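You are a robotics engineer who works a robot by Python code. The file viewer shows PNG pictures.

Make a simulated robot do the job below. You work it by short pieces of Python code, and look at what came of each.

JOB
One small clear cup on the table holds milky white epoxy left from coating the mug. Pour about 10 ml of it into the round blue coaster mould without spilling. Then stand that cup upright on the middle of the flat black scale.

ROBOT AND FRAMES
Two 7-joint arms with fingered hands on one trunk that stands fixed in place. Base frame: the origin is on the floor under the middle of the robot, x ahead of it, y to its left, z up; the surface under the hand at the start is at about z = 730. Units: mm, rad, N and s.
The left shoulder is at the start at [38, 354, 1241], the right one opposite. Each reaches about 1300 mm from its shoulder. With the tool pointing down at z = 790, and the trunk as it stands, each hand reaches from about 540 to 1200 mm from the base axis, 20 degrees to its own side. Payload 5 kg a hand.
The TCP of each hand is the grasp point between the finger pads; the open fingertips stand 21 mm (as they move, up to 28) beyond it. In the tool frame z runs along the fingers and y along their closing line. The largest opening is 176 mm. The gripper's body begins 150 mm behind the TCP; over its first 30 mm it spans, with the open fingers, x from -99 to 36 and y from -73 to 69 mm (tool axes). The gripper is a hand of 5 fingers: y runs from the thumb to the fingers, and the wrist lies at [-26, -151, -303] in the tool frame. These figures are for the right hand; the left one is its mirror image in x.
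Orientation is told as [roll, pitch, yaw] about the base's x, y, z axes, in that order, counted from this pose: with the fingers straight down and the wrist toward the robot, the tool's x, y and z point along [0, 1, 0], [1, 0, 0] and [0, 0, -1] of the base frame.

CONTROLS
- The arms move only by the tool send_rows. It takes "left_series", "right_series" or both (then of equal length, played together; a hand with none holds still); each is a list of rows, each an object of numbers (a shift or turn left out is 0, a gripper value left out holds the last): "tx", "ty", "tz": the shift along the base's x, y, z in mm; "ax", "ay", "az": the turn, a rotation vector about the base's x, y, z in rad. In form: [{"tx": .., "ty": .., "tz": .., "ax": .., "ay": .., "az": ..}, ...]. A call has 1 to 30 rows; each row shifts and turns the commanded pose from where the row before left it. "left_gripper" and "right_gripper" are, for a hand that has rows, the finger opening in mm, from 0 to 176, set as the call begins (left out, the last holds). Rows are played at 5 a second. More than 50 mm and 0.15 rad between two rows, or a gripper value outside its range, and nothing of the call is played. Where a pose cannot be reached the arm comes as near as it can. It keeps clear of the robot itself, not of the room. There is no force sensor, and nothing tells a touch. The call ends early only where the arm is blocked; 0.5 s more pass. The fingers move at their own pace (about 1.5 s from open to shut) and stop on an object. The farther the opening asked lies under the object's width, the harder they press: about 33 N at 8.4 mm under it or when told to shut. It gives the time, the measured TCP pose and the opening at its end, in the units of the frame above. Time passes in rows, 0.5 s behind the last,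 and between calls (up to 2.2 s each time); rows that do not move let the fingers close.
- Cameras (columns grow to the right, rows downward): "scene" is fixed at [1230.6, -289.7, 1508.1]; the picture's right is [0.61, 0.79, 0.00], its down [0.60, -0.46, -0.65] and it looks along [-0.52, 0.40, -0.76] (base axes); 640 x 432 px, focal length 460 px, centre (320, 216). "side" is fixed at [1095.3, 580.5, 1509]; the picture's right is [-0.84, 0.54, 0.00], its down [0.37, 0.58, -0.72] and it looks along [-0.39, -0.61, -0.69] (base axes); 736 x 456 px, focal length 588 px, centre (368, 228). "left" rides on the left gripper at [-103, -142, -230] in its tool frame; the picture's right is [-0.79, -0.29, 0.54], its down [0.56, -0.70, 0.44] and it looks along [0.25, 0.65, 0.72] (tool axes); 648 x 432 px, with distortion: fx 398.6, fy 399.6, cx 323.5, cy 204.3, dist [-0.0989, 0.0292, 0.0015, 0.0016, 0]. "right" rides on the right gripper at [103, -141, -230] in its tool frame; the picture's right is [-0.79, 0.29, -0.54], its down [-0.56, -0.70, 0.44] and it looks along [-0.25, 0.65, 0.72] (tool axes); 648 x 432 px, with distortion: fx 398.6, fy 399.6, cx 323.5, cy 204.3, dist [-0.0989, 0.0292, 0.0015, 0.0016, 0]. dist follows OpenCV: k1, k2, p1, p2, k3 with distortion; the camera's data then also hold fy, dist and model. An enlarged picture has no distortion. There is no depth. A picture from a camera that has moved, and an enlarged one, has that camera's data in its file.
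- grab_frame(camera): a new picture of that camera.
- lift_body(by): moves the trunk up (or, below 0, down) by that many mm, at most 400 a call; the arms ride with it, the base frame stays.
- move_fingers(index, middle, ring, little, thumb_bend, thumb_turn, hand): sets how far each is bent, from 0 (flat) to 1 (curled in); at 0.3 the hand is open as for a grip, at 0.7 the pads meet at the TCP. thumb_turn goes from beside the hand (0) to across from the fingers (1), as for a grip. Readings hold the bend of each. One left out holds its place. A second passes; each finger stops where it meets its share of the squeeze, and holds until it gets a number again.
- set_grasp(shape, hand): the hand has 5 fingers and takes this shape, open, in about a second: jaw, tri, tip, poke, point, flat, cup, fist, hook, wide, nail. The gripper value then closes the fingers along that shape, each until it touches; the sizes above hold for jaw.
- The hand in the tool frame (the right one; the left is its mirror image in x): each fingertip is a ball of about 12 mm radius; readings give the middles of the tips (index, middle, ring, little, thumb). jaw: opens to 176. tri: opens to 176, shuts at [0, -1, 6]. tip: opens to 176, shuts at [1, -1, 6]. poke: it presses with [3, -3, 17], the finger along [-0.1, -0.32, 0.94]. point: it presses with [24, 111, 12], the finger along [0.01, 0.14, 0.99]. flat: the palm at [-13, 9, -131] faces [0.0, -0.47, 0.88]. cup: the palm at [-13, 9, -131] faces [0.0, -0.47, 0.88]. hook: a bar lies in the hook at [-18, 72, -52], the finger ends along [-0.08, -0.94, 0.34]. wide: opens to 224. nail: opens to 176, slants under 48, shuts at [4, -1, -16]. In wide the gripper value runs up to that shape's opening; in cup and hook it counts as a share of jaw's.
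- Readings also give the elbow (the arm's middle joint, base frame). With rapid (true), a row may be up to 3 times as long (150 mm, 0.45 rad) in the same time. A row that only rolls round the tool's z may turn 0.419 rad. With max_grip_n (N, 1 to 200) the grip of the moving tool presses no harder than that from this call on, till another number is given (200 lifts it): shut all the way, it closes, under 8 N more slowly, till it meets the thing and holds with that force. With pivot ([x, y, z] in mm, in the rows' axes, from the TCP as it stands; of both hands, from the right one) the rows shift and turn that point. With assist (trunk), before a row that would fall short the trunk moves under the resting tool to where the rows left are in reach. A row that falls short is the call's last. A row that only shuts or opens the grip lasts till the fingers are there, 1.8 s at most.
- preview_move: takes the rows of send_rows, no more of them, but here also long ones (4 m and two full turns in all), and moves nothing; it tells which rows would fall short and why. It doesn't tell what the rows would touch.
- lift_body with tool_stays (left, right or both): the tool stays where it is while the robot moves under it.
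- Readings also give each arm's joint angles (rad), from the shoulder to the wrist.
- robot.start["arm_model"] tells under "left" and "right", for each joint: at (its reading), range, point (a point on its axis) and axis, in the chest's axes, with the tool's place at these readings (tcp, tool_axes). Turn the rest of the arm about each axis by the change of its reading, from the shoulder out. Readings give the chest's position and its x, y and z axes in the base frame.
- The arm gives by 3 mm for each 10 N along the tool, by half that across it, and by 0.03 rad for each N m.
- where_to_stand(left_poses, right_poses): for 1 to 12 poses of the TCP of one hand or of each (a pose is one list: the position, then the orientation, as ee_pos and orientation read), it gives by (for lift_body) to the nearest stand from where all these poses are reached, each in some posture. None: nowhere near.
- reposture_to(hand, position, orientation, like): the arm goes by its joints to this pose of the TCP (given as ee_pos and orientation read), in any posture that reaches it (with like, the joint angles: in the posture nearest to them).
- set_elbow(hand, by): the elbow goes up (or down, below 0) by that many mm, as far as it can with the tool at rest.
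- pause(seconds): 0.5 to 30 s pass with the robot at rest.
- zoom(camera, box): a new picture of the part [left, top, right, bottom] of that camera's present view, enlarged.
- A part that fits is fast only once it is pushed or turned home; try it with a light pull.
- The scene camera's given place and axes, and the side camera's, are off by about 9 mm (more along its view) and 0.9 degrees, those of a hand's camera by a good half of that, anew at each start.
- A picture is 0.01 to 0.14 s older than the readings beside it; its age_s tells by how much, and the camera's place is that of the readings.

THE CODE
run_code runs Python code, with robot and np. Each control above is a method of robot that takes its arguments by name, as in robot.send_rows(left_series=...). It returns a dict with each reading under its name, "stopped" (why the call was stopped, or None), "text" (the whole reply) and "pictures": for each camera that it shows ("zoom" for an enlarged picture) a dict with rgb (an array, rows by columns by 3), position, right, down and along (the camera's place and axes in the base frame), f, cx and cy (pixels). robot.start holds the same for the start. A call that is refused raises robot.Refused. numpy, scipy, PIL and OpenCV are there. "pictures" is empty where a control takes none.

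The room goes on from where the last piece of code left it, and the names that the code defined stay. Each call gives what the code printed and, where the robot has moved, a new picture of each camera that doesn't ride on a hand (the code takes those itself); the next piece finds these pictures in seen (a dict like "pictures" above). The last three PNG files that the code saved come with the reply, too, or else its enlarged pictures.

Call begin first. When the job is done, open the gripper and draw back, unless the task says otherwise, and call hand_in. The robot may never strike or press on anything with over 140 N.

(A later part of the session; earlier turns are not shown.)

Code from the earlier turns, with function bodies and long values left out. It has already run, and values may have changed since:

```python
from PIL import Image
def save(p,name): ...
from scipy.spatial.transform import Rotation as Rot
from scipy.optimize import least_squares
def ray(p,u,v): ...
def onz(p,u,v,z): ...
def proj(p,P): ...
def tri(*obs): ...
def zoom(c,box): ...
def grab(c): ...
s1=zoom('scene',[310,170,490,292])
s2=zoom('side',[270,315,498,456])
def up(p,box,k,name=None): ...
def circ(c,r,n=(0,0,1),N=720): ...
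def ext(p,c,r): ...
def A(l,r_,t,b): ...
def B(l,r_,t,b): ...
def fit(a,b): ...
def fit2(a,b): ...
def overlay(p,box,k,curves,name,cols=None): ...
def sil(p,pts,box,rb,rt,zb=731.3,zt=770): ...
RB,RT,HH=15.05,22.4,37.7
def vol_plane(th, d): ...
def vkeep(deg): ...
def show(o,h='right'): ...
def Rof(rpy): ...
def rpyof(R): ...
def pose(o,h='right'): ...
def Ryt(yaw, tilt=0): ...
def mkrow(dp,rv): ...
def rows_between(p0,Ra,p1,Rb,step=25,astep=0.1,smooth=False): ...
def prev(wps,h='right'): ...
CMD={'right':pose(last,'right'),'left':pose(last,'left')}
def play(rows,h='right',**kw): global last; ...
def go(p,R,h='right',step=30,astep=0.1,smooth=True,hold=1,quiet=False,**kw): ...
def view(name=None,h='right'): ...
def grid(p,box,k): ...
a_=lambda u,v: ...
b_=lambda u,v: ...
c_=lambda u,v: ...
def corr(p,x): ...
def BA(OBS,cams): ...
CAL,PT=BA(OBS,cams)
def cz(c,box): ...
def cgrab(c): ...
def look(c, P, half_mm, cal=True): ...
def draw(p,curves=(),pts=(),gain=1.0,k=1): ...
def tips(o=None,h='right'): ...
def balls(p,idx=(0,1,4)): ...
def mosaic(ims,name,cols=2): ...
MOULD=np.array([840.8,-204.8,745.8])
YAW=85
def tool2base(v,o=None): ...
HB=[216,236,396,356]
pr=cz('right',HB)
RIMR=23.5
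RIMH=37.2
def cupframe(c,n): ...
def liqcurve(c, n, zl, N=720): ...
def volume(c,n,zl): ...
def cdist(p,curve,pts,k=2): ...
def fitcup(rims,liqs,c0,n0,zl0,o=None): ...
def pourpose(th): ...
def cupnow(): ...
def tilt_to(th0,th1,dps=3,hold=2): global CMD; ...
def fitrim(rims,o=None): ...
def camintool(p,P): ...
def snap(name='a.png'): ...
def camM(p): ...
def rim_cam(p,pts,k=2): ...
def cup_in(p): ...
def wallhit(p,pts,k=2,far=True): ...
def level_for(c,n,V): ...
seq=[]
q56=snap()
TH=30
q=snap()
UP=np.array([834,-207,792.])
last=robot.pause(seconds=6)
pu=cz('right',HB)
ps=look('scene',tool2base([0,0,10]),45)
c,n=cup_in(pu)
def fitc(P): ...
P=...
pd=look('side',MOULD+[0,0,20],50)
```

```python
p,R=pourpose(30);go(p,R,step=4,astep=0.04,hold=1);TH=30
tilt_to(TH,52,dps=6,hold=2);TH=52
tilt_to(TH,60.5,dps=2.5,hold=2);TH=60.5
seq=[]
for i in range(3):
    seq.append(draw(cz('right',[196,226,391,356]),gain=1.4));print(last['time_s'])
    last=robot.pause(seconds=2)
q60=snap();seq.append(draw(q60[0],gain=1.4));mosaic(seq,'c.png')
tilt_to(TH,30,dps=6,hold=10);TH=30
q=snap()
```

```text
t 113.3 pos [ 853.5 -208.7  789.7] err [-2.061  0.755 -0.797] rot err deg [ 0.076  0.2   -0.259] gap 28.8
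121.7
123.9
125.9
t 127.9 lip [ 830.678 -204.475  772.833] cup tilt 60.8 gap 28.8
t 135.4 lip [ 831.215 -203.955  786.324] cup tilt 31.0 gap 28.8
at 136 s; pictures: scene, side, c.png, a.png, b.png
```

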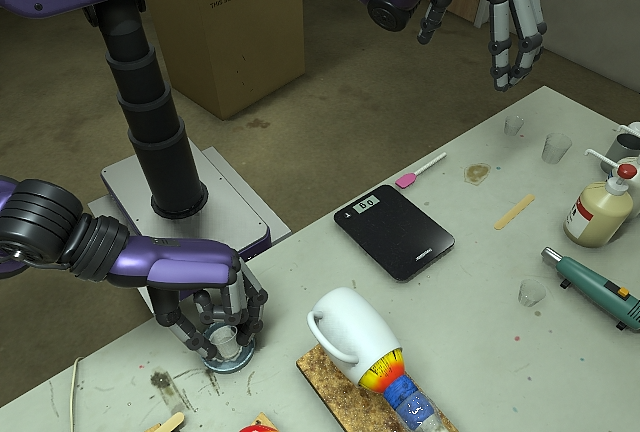

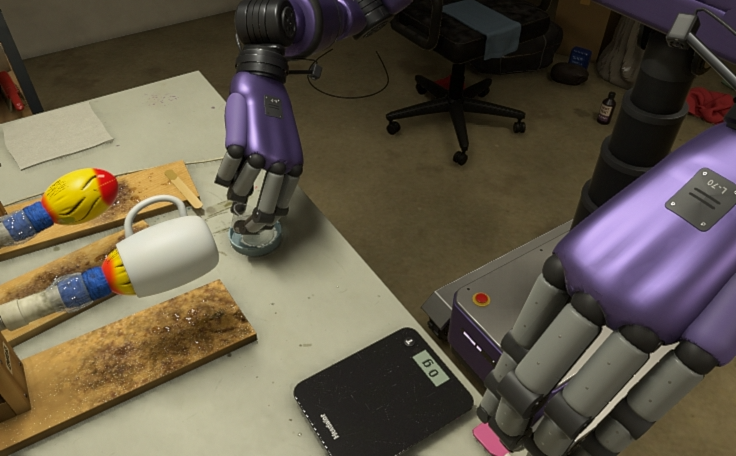

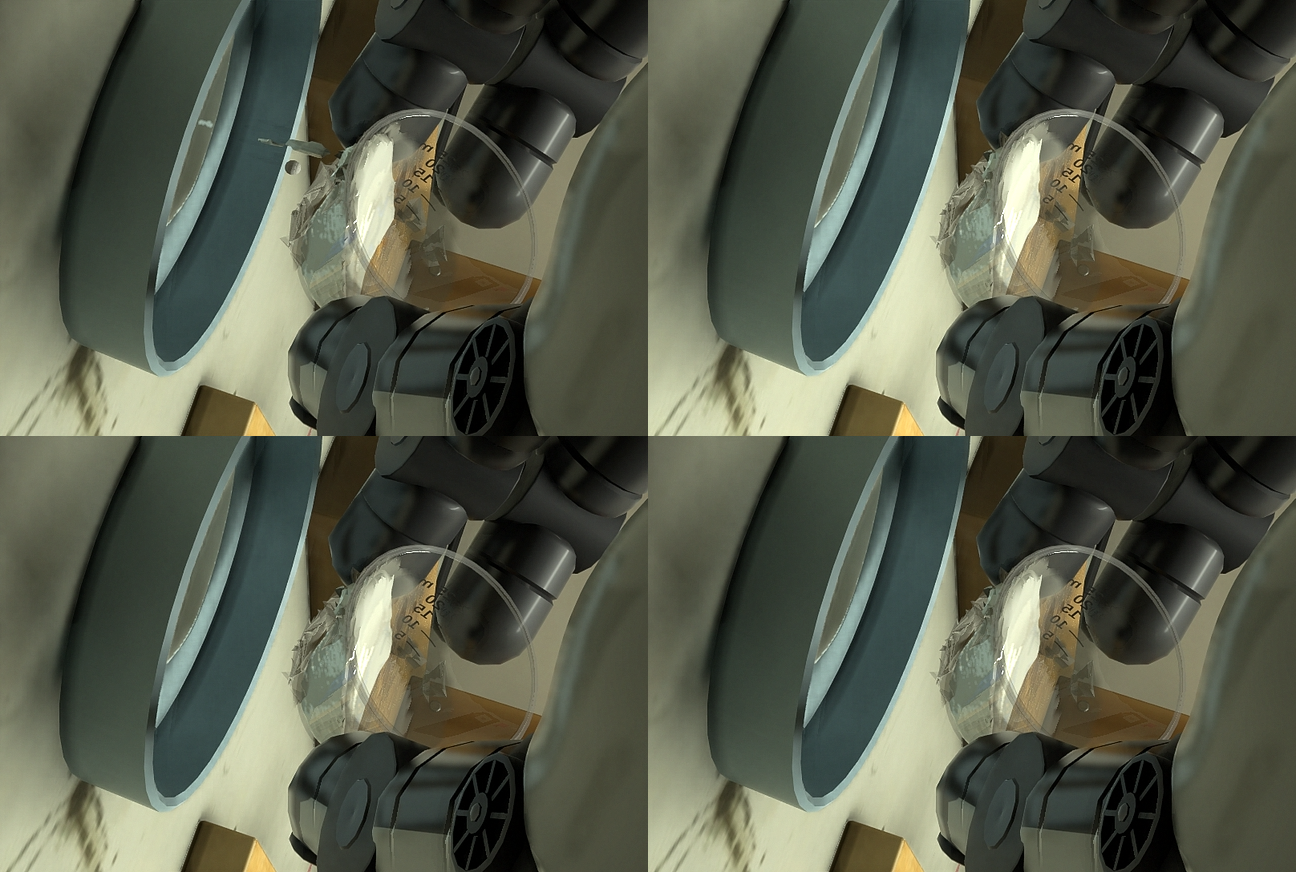

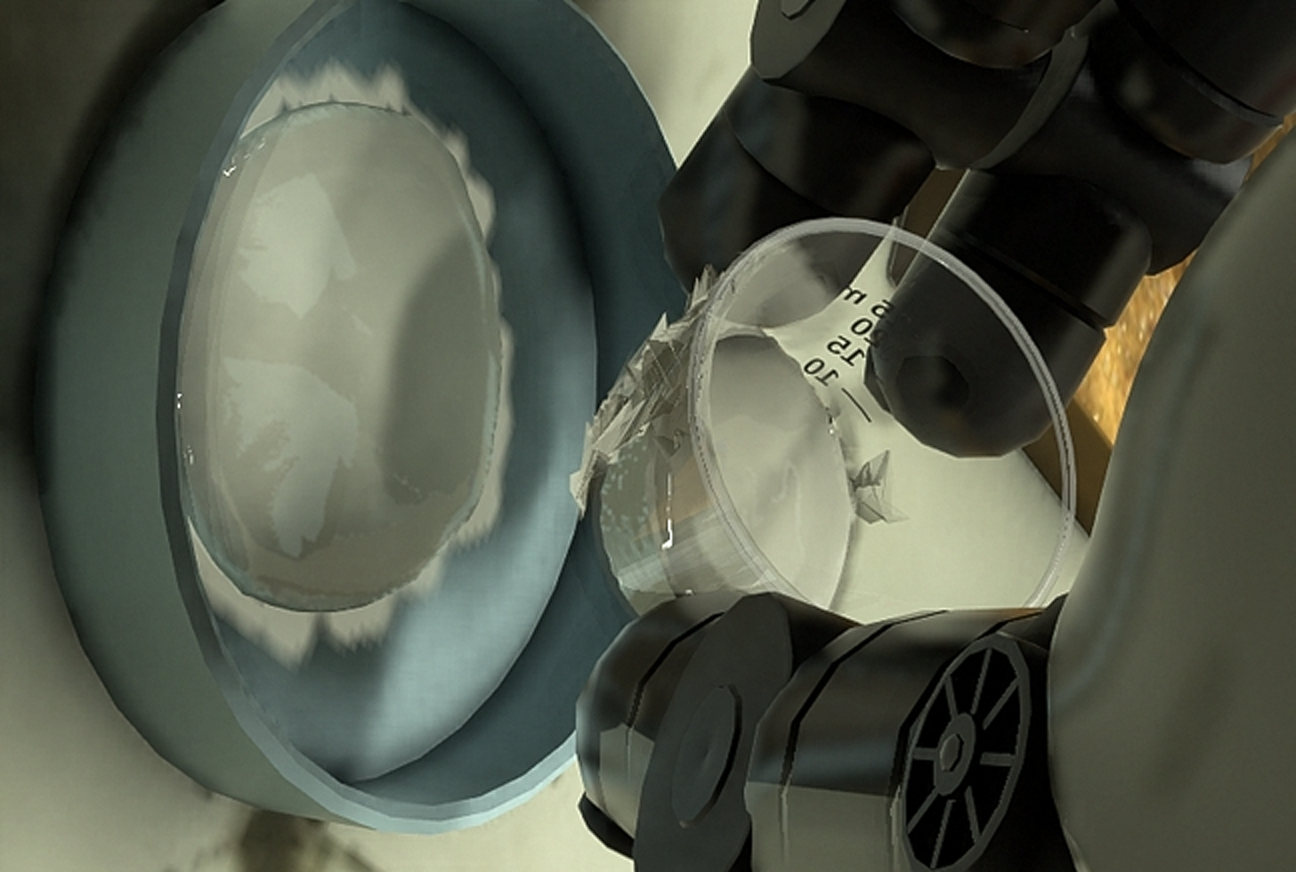

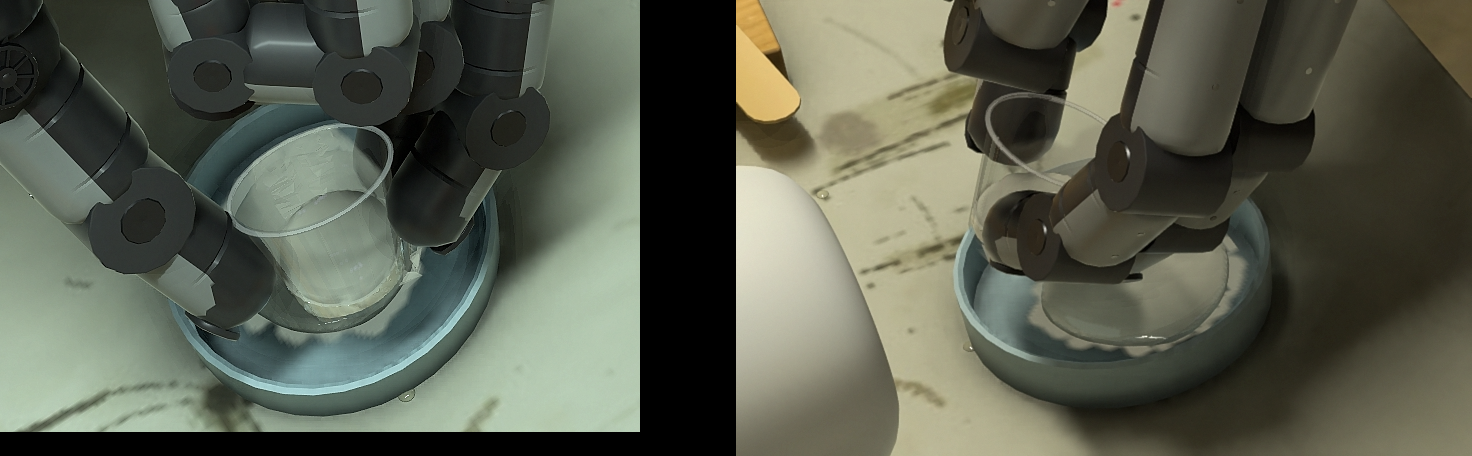

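```python
print('30deg',wallhit(q[0],[(790,355),(822,405),(843,460),(849,520),(838,590)]))
go(UP,Ryt(YAW,0),step=4,astep=0.04,hold=5)
last=robot.pause(seconds=6)
pu2=cz('right',HB);ps2=look('scene',tool2base([0,0,10]),45)
c,n=cup_in(pu2)
Image.fromarray(draw(pu2,gain=1.6,k=2)).save('a.png');Image.fromarray(draw(ps2,gain=1.4,k=2)).save('b.png')
```

```text
30deg (array([10. , 10.5, 11.5, 11.8, 11.6]), 30.3)
t 141.3 pos [ 832.9 -205.3  791.6] err [-1.1  1.7 -0.4] rot err deg [ 0.327 -0.202 -0.145] gap 28.8
at 147 s; pictures: scene, side, a.png, b.png
```

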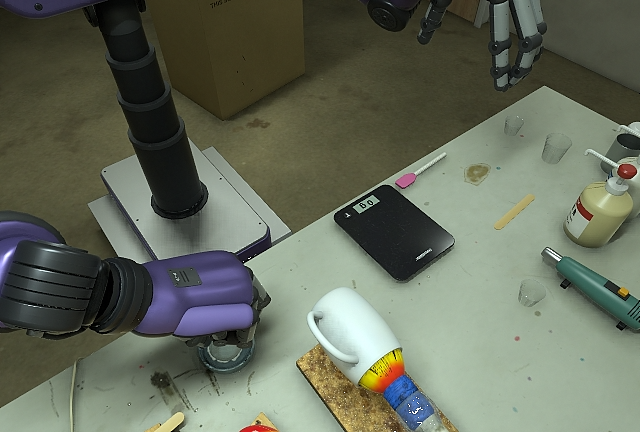

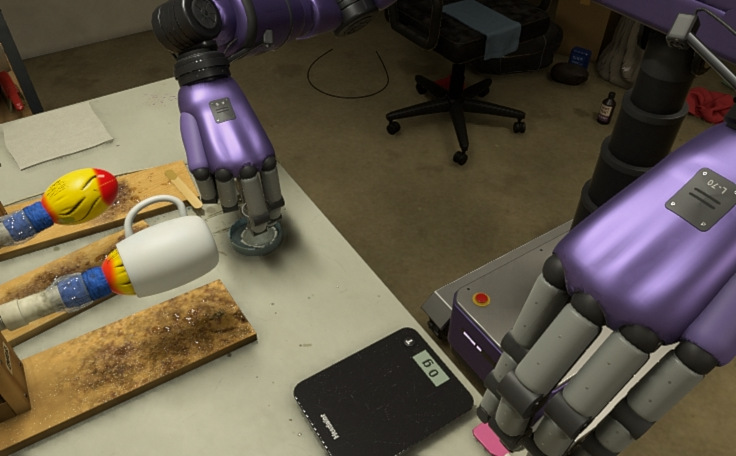

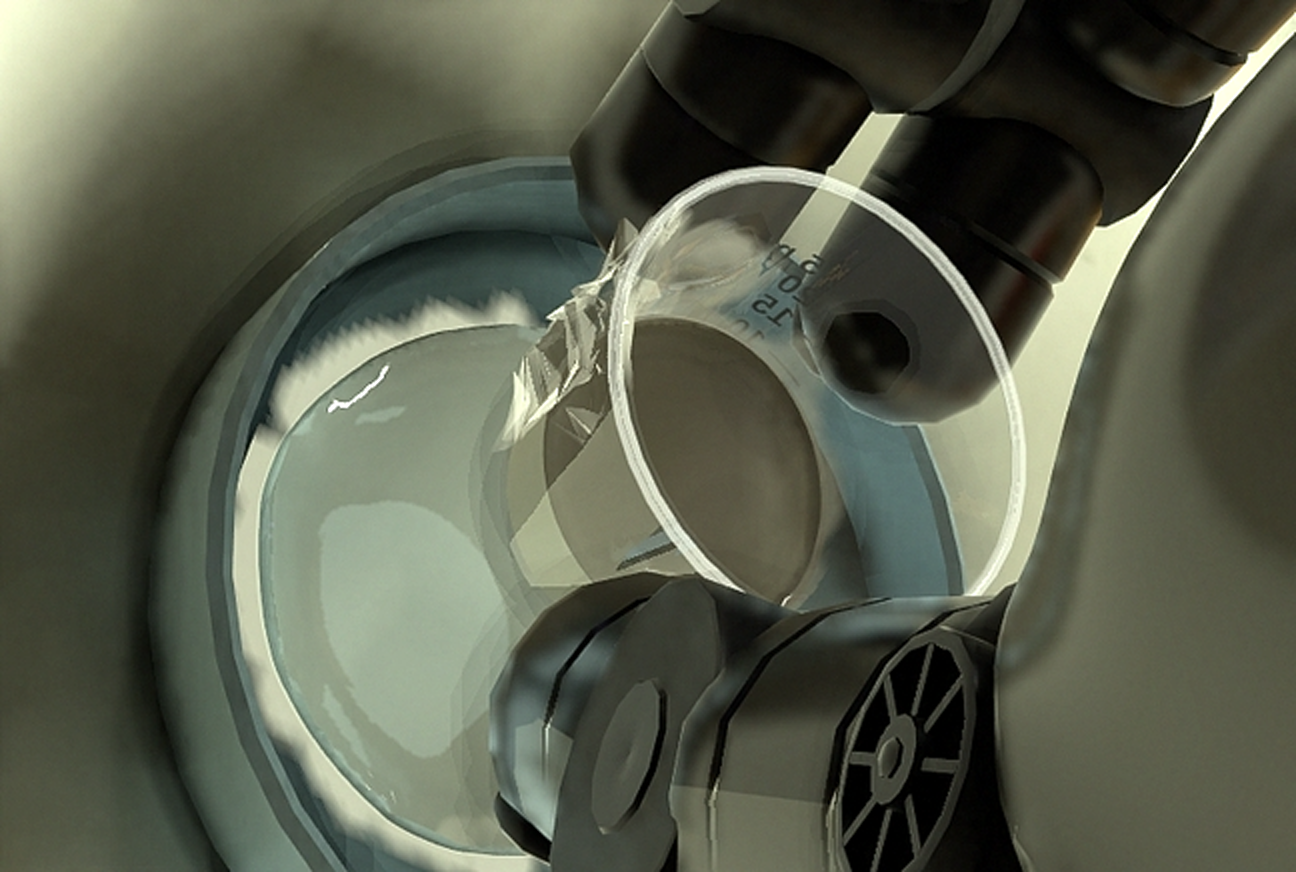

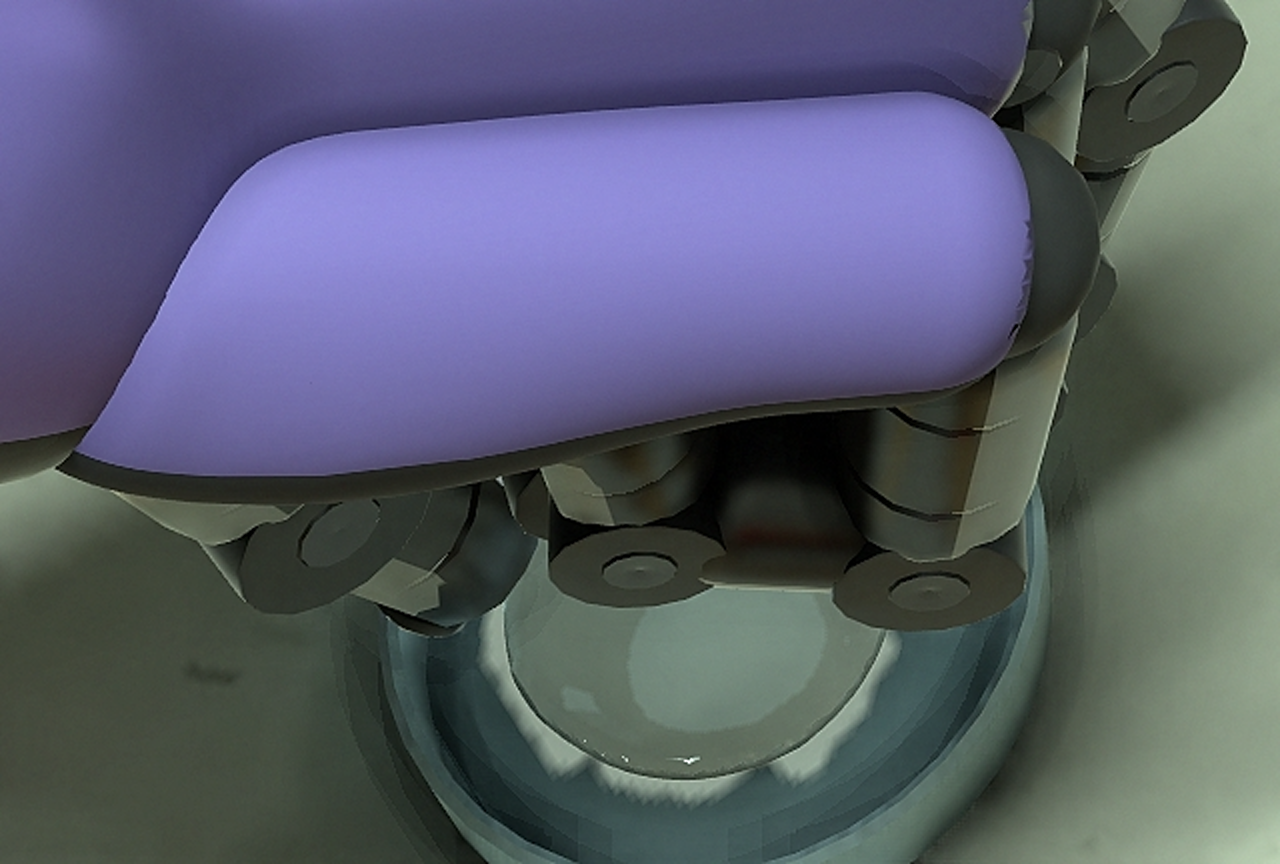

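```python
ra2=[(775,174),(710,190),(660,228),(625,290),(617,350),(626,430),(660,505),(703,563),(738,590),(850,192),(920,242),(975,312),(1005,382),(1019,460),(1012,545),(980,592)]
la2=[(660,318),(710,328),(760,360),(797,410),(817,470),(818,530),(805,575),(785,600),(545,430),(547,480),(562,535),(590,578)]
c0=tool2base([0,0,-8])
c,n,zl=fitcup([(pu2,ra2)],[(pu2,la2)],c0,[0,0,1],c0[2]-26)
Image.fromarray(draw(pu2,[circ(c,RIMR,n),liqcurve(c,n,zl),circ(c-RIMH*n,RB,n)],gain=1.6,k=2)).save('a.png')
P=np.array([onz(ps2,u/2,v/2,734) for u,v in [(505,610),(515,685),(560,738),(620,768),(690,779),(770,758),(840,705),(885,635)]]);print(fitc(P))
P=np.array([onz(pu2,u/2,v/2,734) for u,v in [(520,325),(440,330),(360,365),(290,435),(262,520),(270,630),(310,740),(370,815),(450,850)]]);print(fitc(P))
```

```text
rim [ 835.661 -201.833  796.155] axis [-0.016  0.026  1.   ] tilt 1.8 | in tool [-2.452  3.728 -4.525] [ 0.016  0.03  -0.999] | vol 8.48 rms 0.30
(array([ 834.872, -205.184,   29.167]), array([-0.114,  0.384, -0.162, -0.391,  0.183,  0.233, -0.092, -0.042]))
(array([ 834.933, -205.95 ,   30.247]), array([ 0.438, -0.375, -0.446,  0.379,  0.292, -0.41 ,  0.006,  0.523, -0.406]))
at 147 s; pictures: a.png
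```

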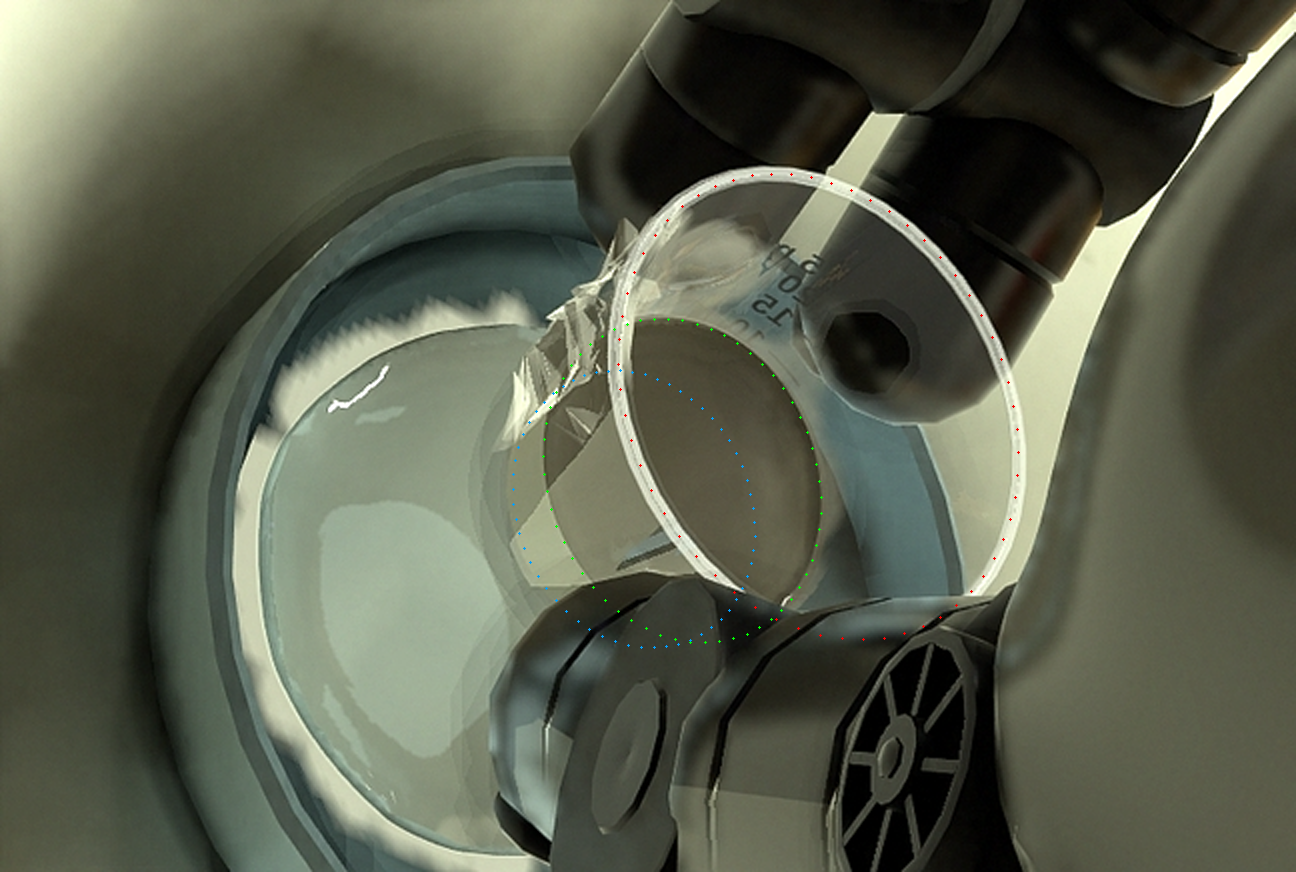

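```python
last=robot.pause(seconds=10)
sc=corr(s1,CAL['scene']);sd=corr(s2,CAL['side'])
ZS=749.3
E={'near':[(100,143),(255,56)],'left':[(95,187),(300,380)],'far':[(345,386),(505,268)],'right':[(292,58),(505,233)]}
for k,v in E.items(): print(k,[onz(sc,u,w,ZS) for u,w in v])
E2={'near':[(475,484),(648,692)],'left':[(95,650),(420,476)],'far':[(82,705),(180,870)],'right':[(640,750),(420,878)]}
for k,v in E2.items(): print(k,[onz(sd,u,w-432,ZS) for u,w in v])
pw=cz('right',HB);Image.fromarray(draw(pw,gain=1.6,k=2)).save('a.png')
```

```text
near [array([721.565, 147.088, 749.3  ]), array([725.81 , 273.754, 749.3  ])]
left [array([747.059, 122.197, 749.3  ]), array([923.485, 123.213, 749.3  ])]
far [array([941.524, 139.855, 749.3  ]), array([941.411, 270.075, 749.3  ])]
right [array([741.982, 291.313, 749.3  ]), array([924.084, 289.717, 749.3  ])]
near [array([723.14 , 142.993, 749.3  ]), array([725.778, 275.876, 749.3  ])]
left [array([921.806, 124.534, 749.3  ]), array([742.878, 124.595, 749.3  ])]
far [array([939.611, 145.894, 749.3  ]), array([940.956, 234.877, 749.3  ])]
right [array([746.886, 295.658, 749.3  ]), array([859.863, 291.139, 749.3  ])]
at 157 s; pictures: scene, side, a.png
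```

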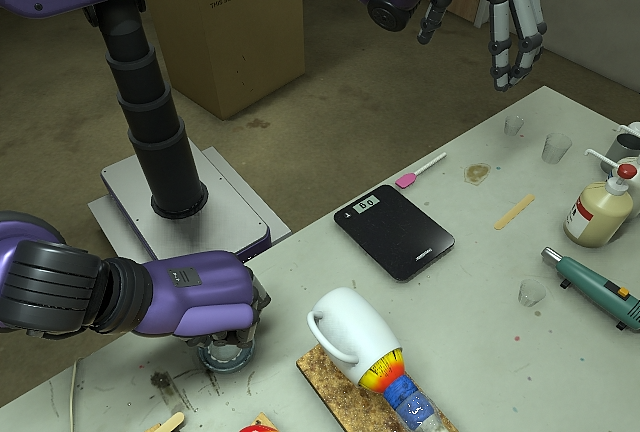

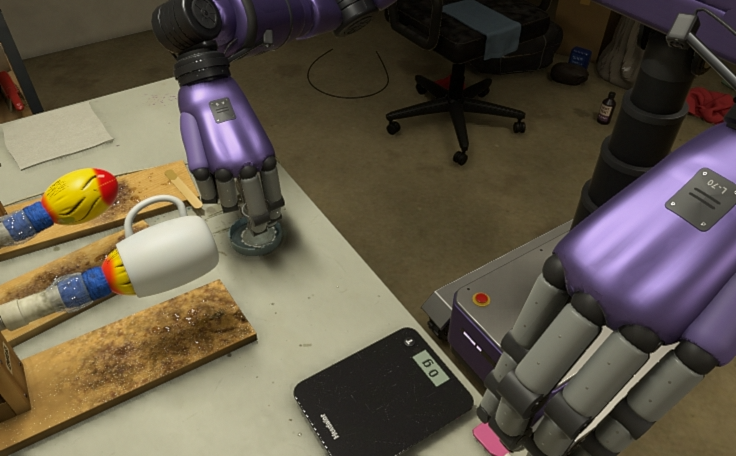

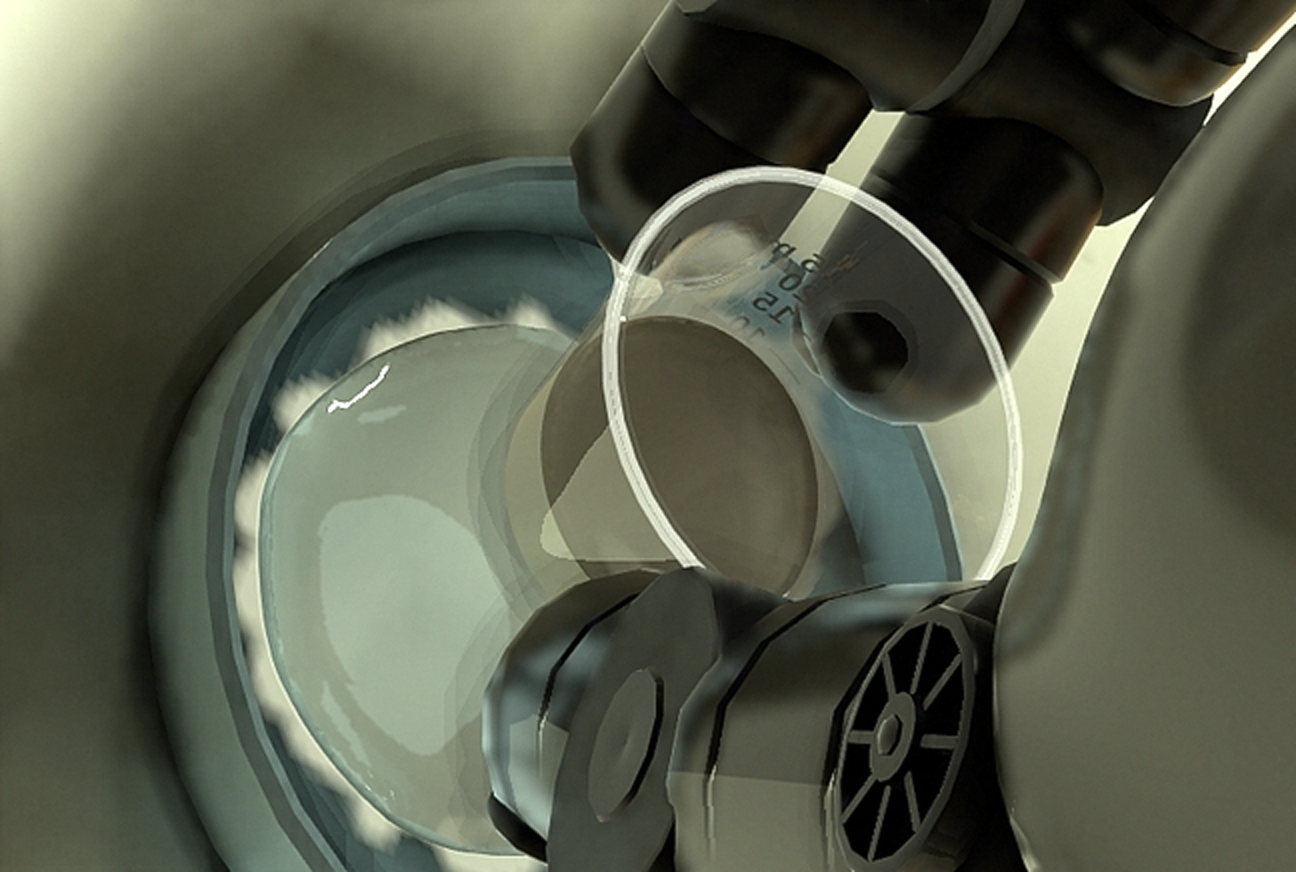

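```python
SC=np.array([832,207.3,749.3])
NT=np.array([0.018,0.033,-1]);NT/=np.linalg.norm(NT)
Rp=Ryt(YAW);nb=Rp@NT;Rp=Rot.from_rotvec(np.cross(nb,[0,0,1])).as_matrix()@Rp;print(Rp@NT)
BT=np.array([0,2,-7.8])-37.8*NT
go([790,-205,818],Ryt(YAW),step=10,hold=0)
go([785,110,822],Ryt(YAW),step=18,hold=0)
PL=SC-Rp@BT;print(PL)
BIAS=np.array([-1,1.4,-0.4])
go(PL+[0,0,25]-BIAS,Rp,step=12,hold=2)
go(PL+[0,0,8]-BIAS,Rp,step=4,hold=3);show(last)
def scview(name='a.png'):
    ims=[]
    for c_ in('scene','side'):
        p=look(c_,SC+[-20,0,15],85);ims.append(draw(p,[circ(SC,15.4)],gain=1.5))
    p=cz('right',[100,150,460,390]);ims.append(draw(p,[circ(SC,15.4)],gain=1.6))
    p=look('left',SC+[-20,0,15],85);ims.append(draw(p,gain=1.5))
    mosaic(ims,name)
scview()
```

```text
[-0.  0.  1.]
t 159.4 pos [ 789.1 -204.2  817.6] err [-0.9  0.8 -0.4] rot err deg [-0.114  0.01  -0.26 ] gap 28.5
t 165.3 pos [785.8 111.  822.2] err [0.8 1.  0.2] rot err deg [ 0.161 -0.129 -0.202] gap 27.6
[831.708 205.577 779.24 ]
t 169.1 pos [830.8 205.9 803.8] err [-1.908  1.723 -0.84 ] rot err deg [ 0.416  0.136 -0.064] gap 26.4
t 171.2 pos [831.6 208.2 787. ] err [-1.108  4.023 -0.64 ] rot err deg [ 0.416  0.136 -0.064] gap 26.4
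None 171.2 [831.6, 208.2, 787.0] [0.021, -0.04, 1.482] gap 26.4 [0.63, 0.64, 1.0, 1.0, 0.64, 1.0] [[15.2, 25.7, 7.0], [-15.2, 26.2, 6.7], [-43.6, -8.1, -112.1], [-65.9, -10.0, -121.1], [0.4, -30.2, 6.0]]
at 172 s; pictures: scene, side, a.png
```

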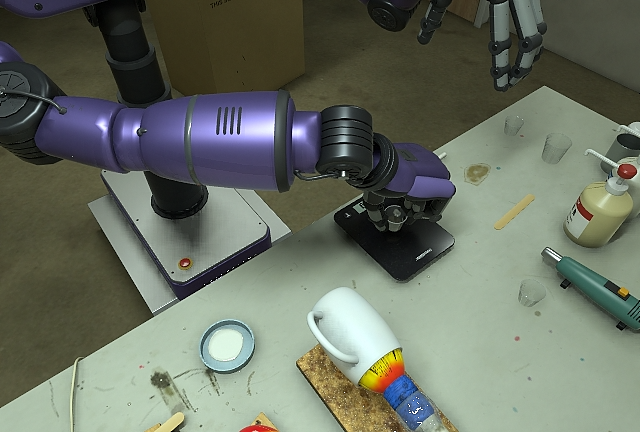

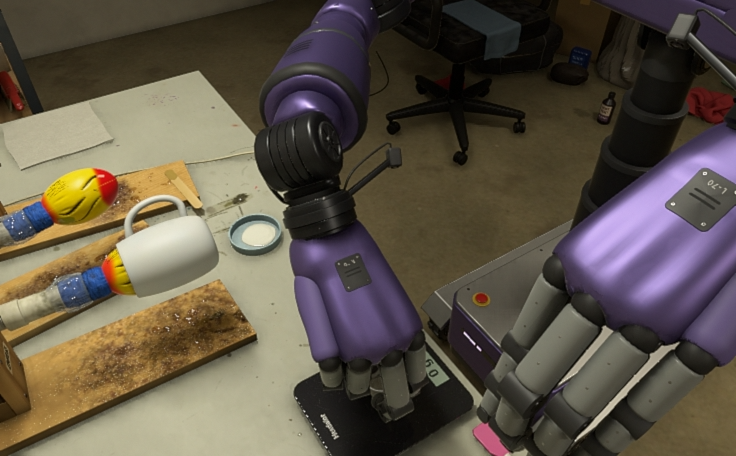

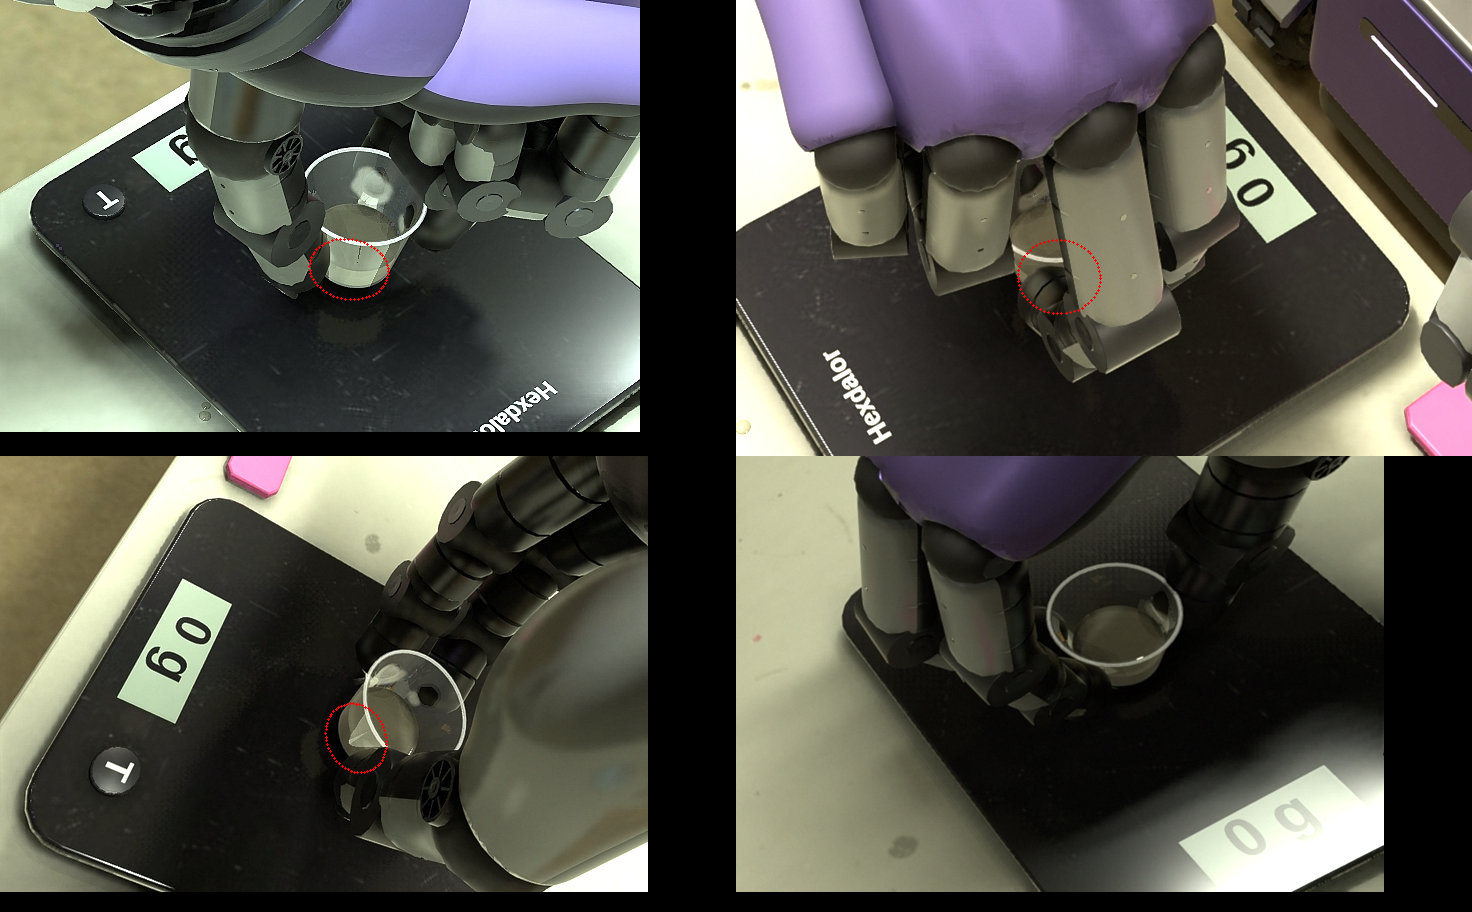

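```python
def disp():
    return cz('right',[130,190,400,370])
seq=[]
base=CMD['right'][0]+[0,-1.5,0]
for dz in (-3,-5,-6.5):
    go(base+[0,0,dz],Rp,step=2,hold=3);seq.append(draw(disp(),gain=1.5))
mosaic(seq,'a.png')
```

```text
t 173.2 pos [832.2 205.4 784.7] err [-0.508  2.723  0.06 ] rot err deg [ 0.416  0.136 -0.064] gap 26.4
t 174.3 pos [830.5 205.3 783.7] err [-2.208  2.623  1.06 ] rot err deg [ 0.203  0.327 -0.116] gap 26.4
t 175.5 pos [831.6 203.8 780.7] err [-1.108  1.123 -0.44 ] rot err deg [ 0.25   0.208 -0.063] gap 26.4
at 176 s; pictures: scene, side, a.png
```

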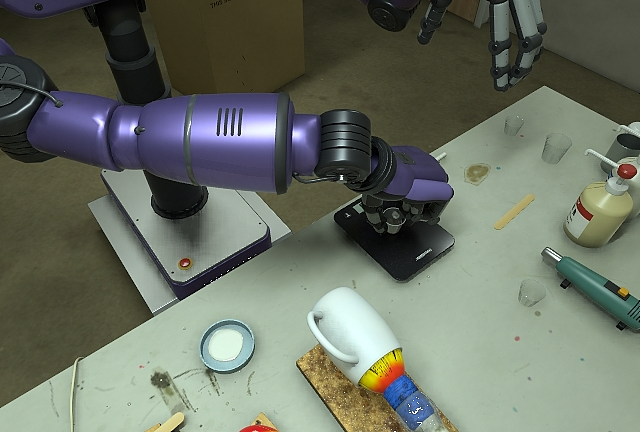

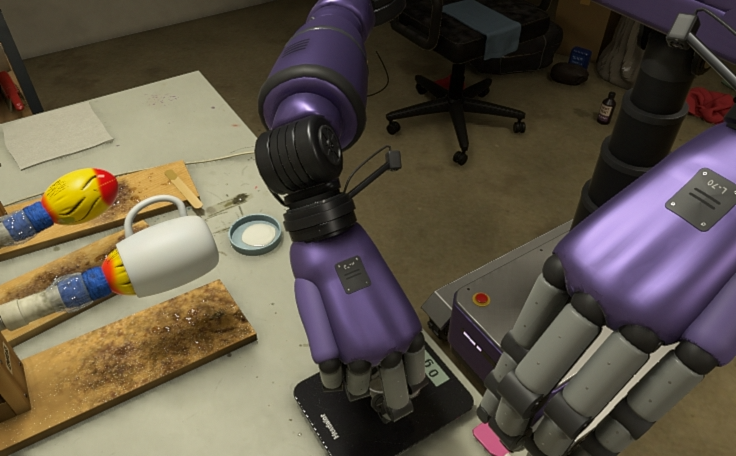

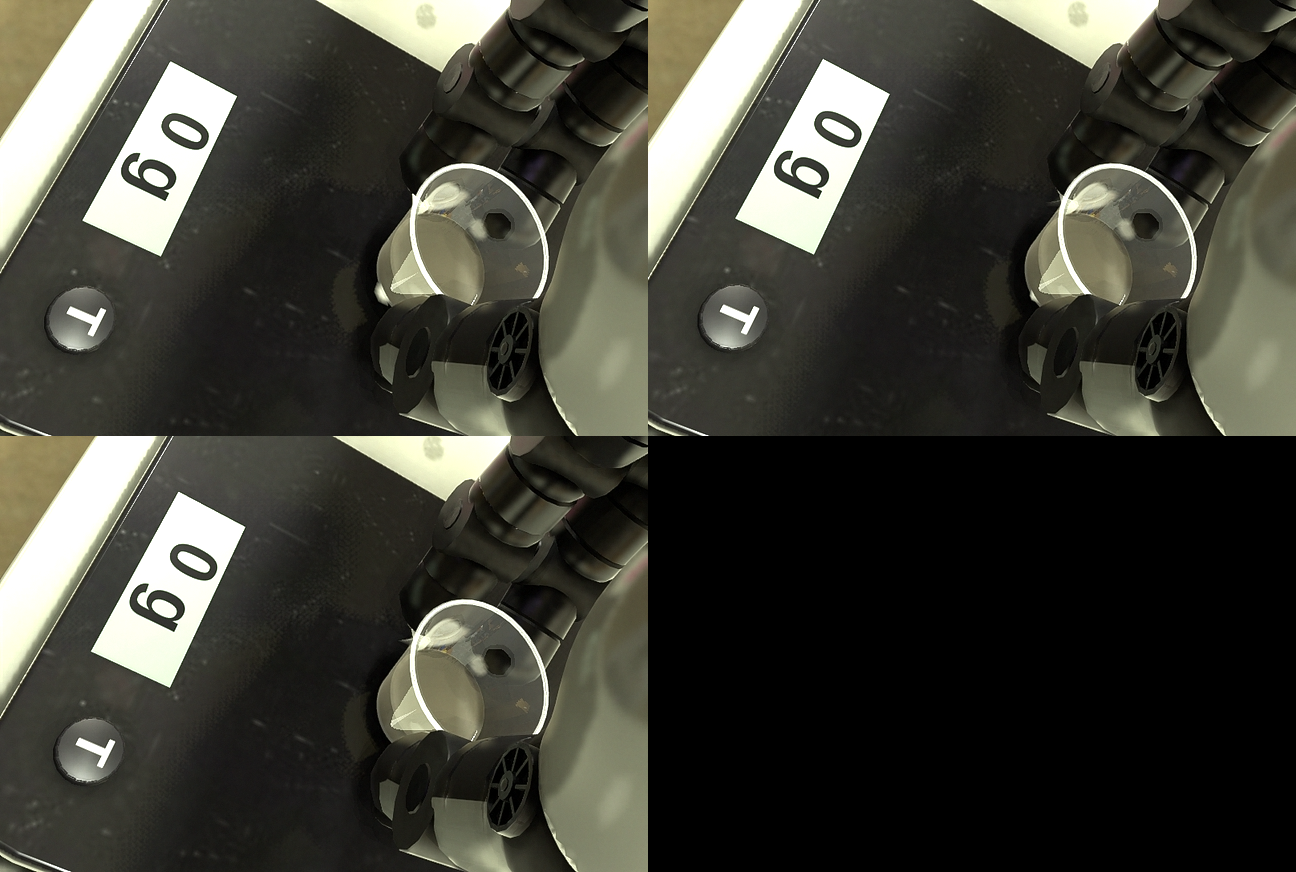

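```python
go(base+[0,0,-8],Rp,step=2,hold=5);Image.fromarray(draw(disp(),gain=1.5)).save('a.png')
```

```text
t 177.1 pos [831.5 205.5 779.8] err [-1.208  2.823  0.16 ] rot err deg [ 0.25   0.208 -0.063] gap 26.4
at 177 s; pictures: scene, side, a.png
```

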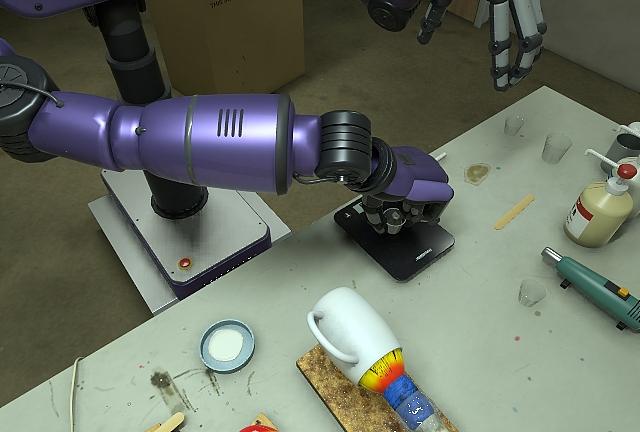

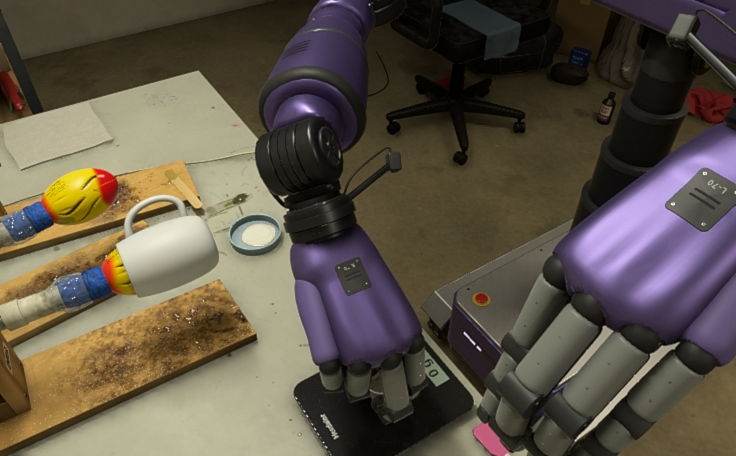

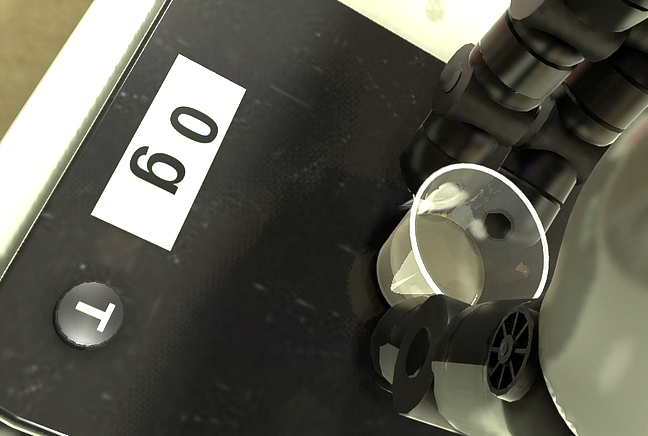

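```python
go(base+[0,0,-9.2],Rp,step=2,hold=5)
mosaic([draw(disp(),gain=1.5),draw(look('scene',SC+[0,0,15],40),gain=1.5),draw(look('left',SC+[0,0,15],40),gain=2)],'a.png')
```

```text
t 178.4 pos [831.5 205.1 778.5] err [-1.208  2.423  0.06 ] rot err deg [ 0.25   0.208 -0.063] gap 26.4
at 178 s; pictures: scene, side, a.png
```

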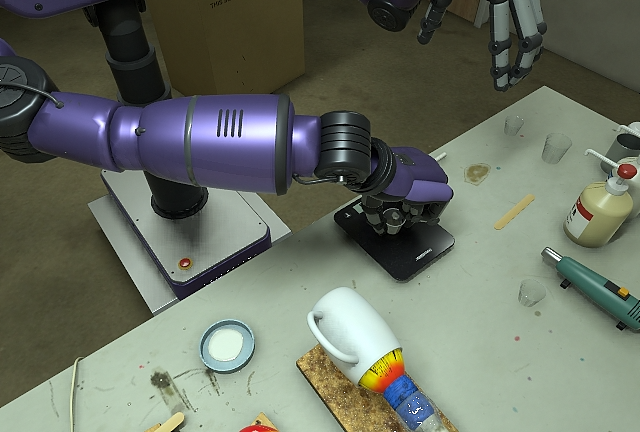

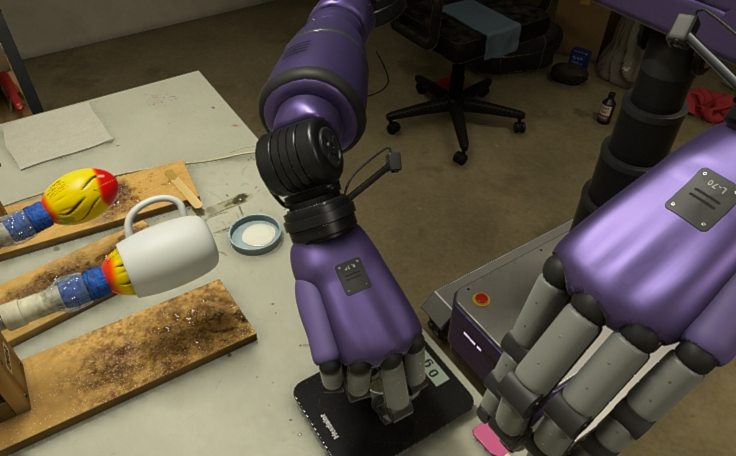

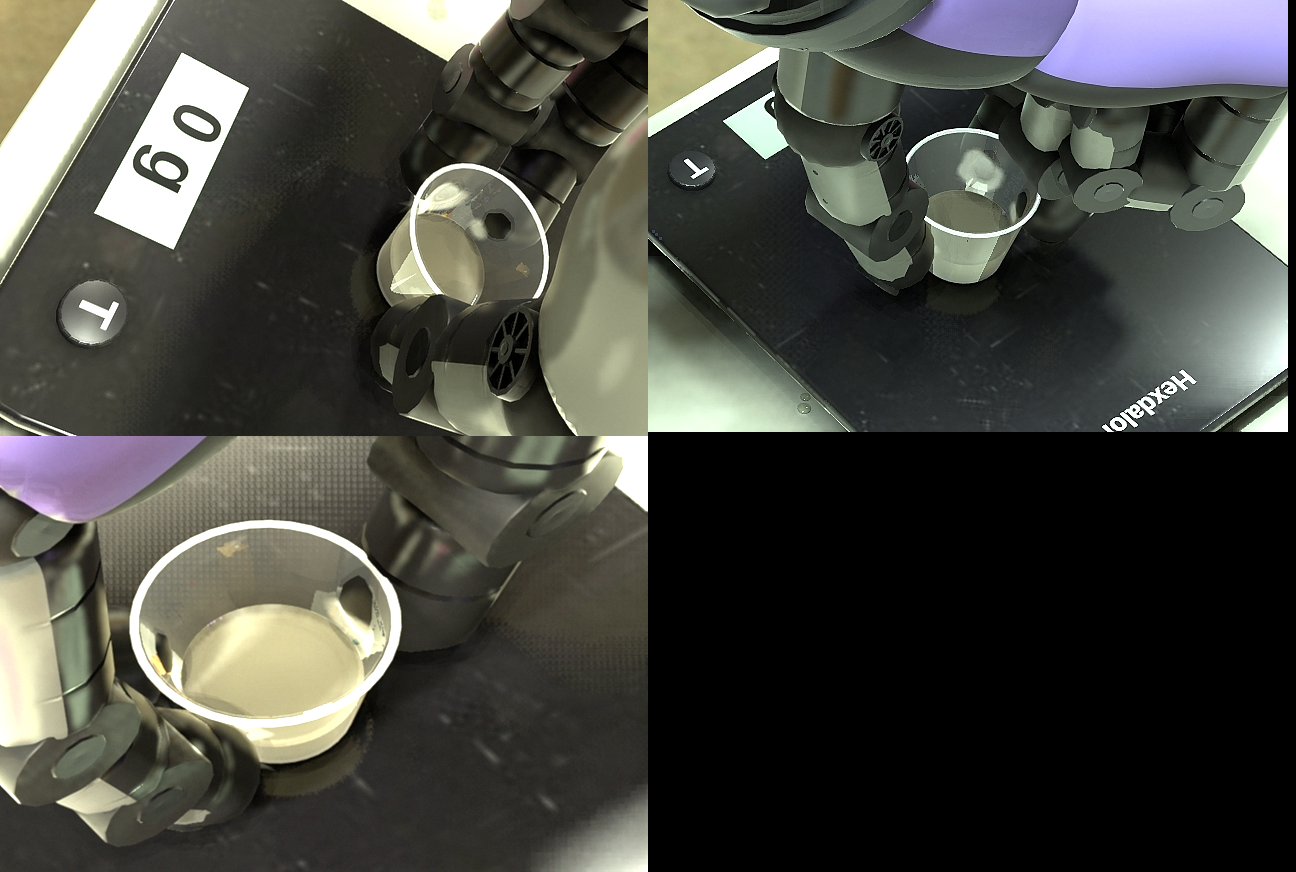

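```python
go(base+[0,0,-10.5],Rp,step=2,hold=5)
mosaic([draw(disp(),gain=1.5),draw(look('scene',SC+[0,0,15],40),gain=1.5),draw(look('left',SC+[0,0,15],40),gain=2)],'a.png')
```

```text
t 179.7 pos [832.2 205.9 777. ] err [-0.508  3.223 -0.14 ] rot err deg [ 0.25   0.208 -0.063] gap 26.4
at 180 s; pictures: scene, side, a.png
```

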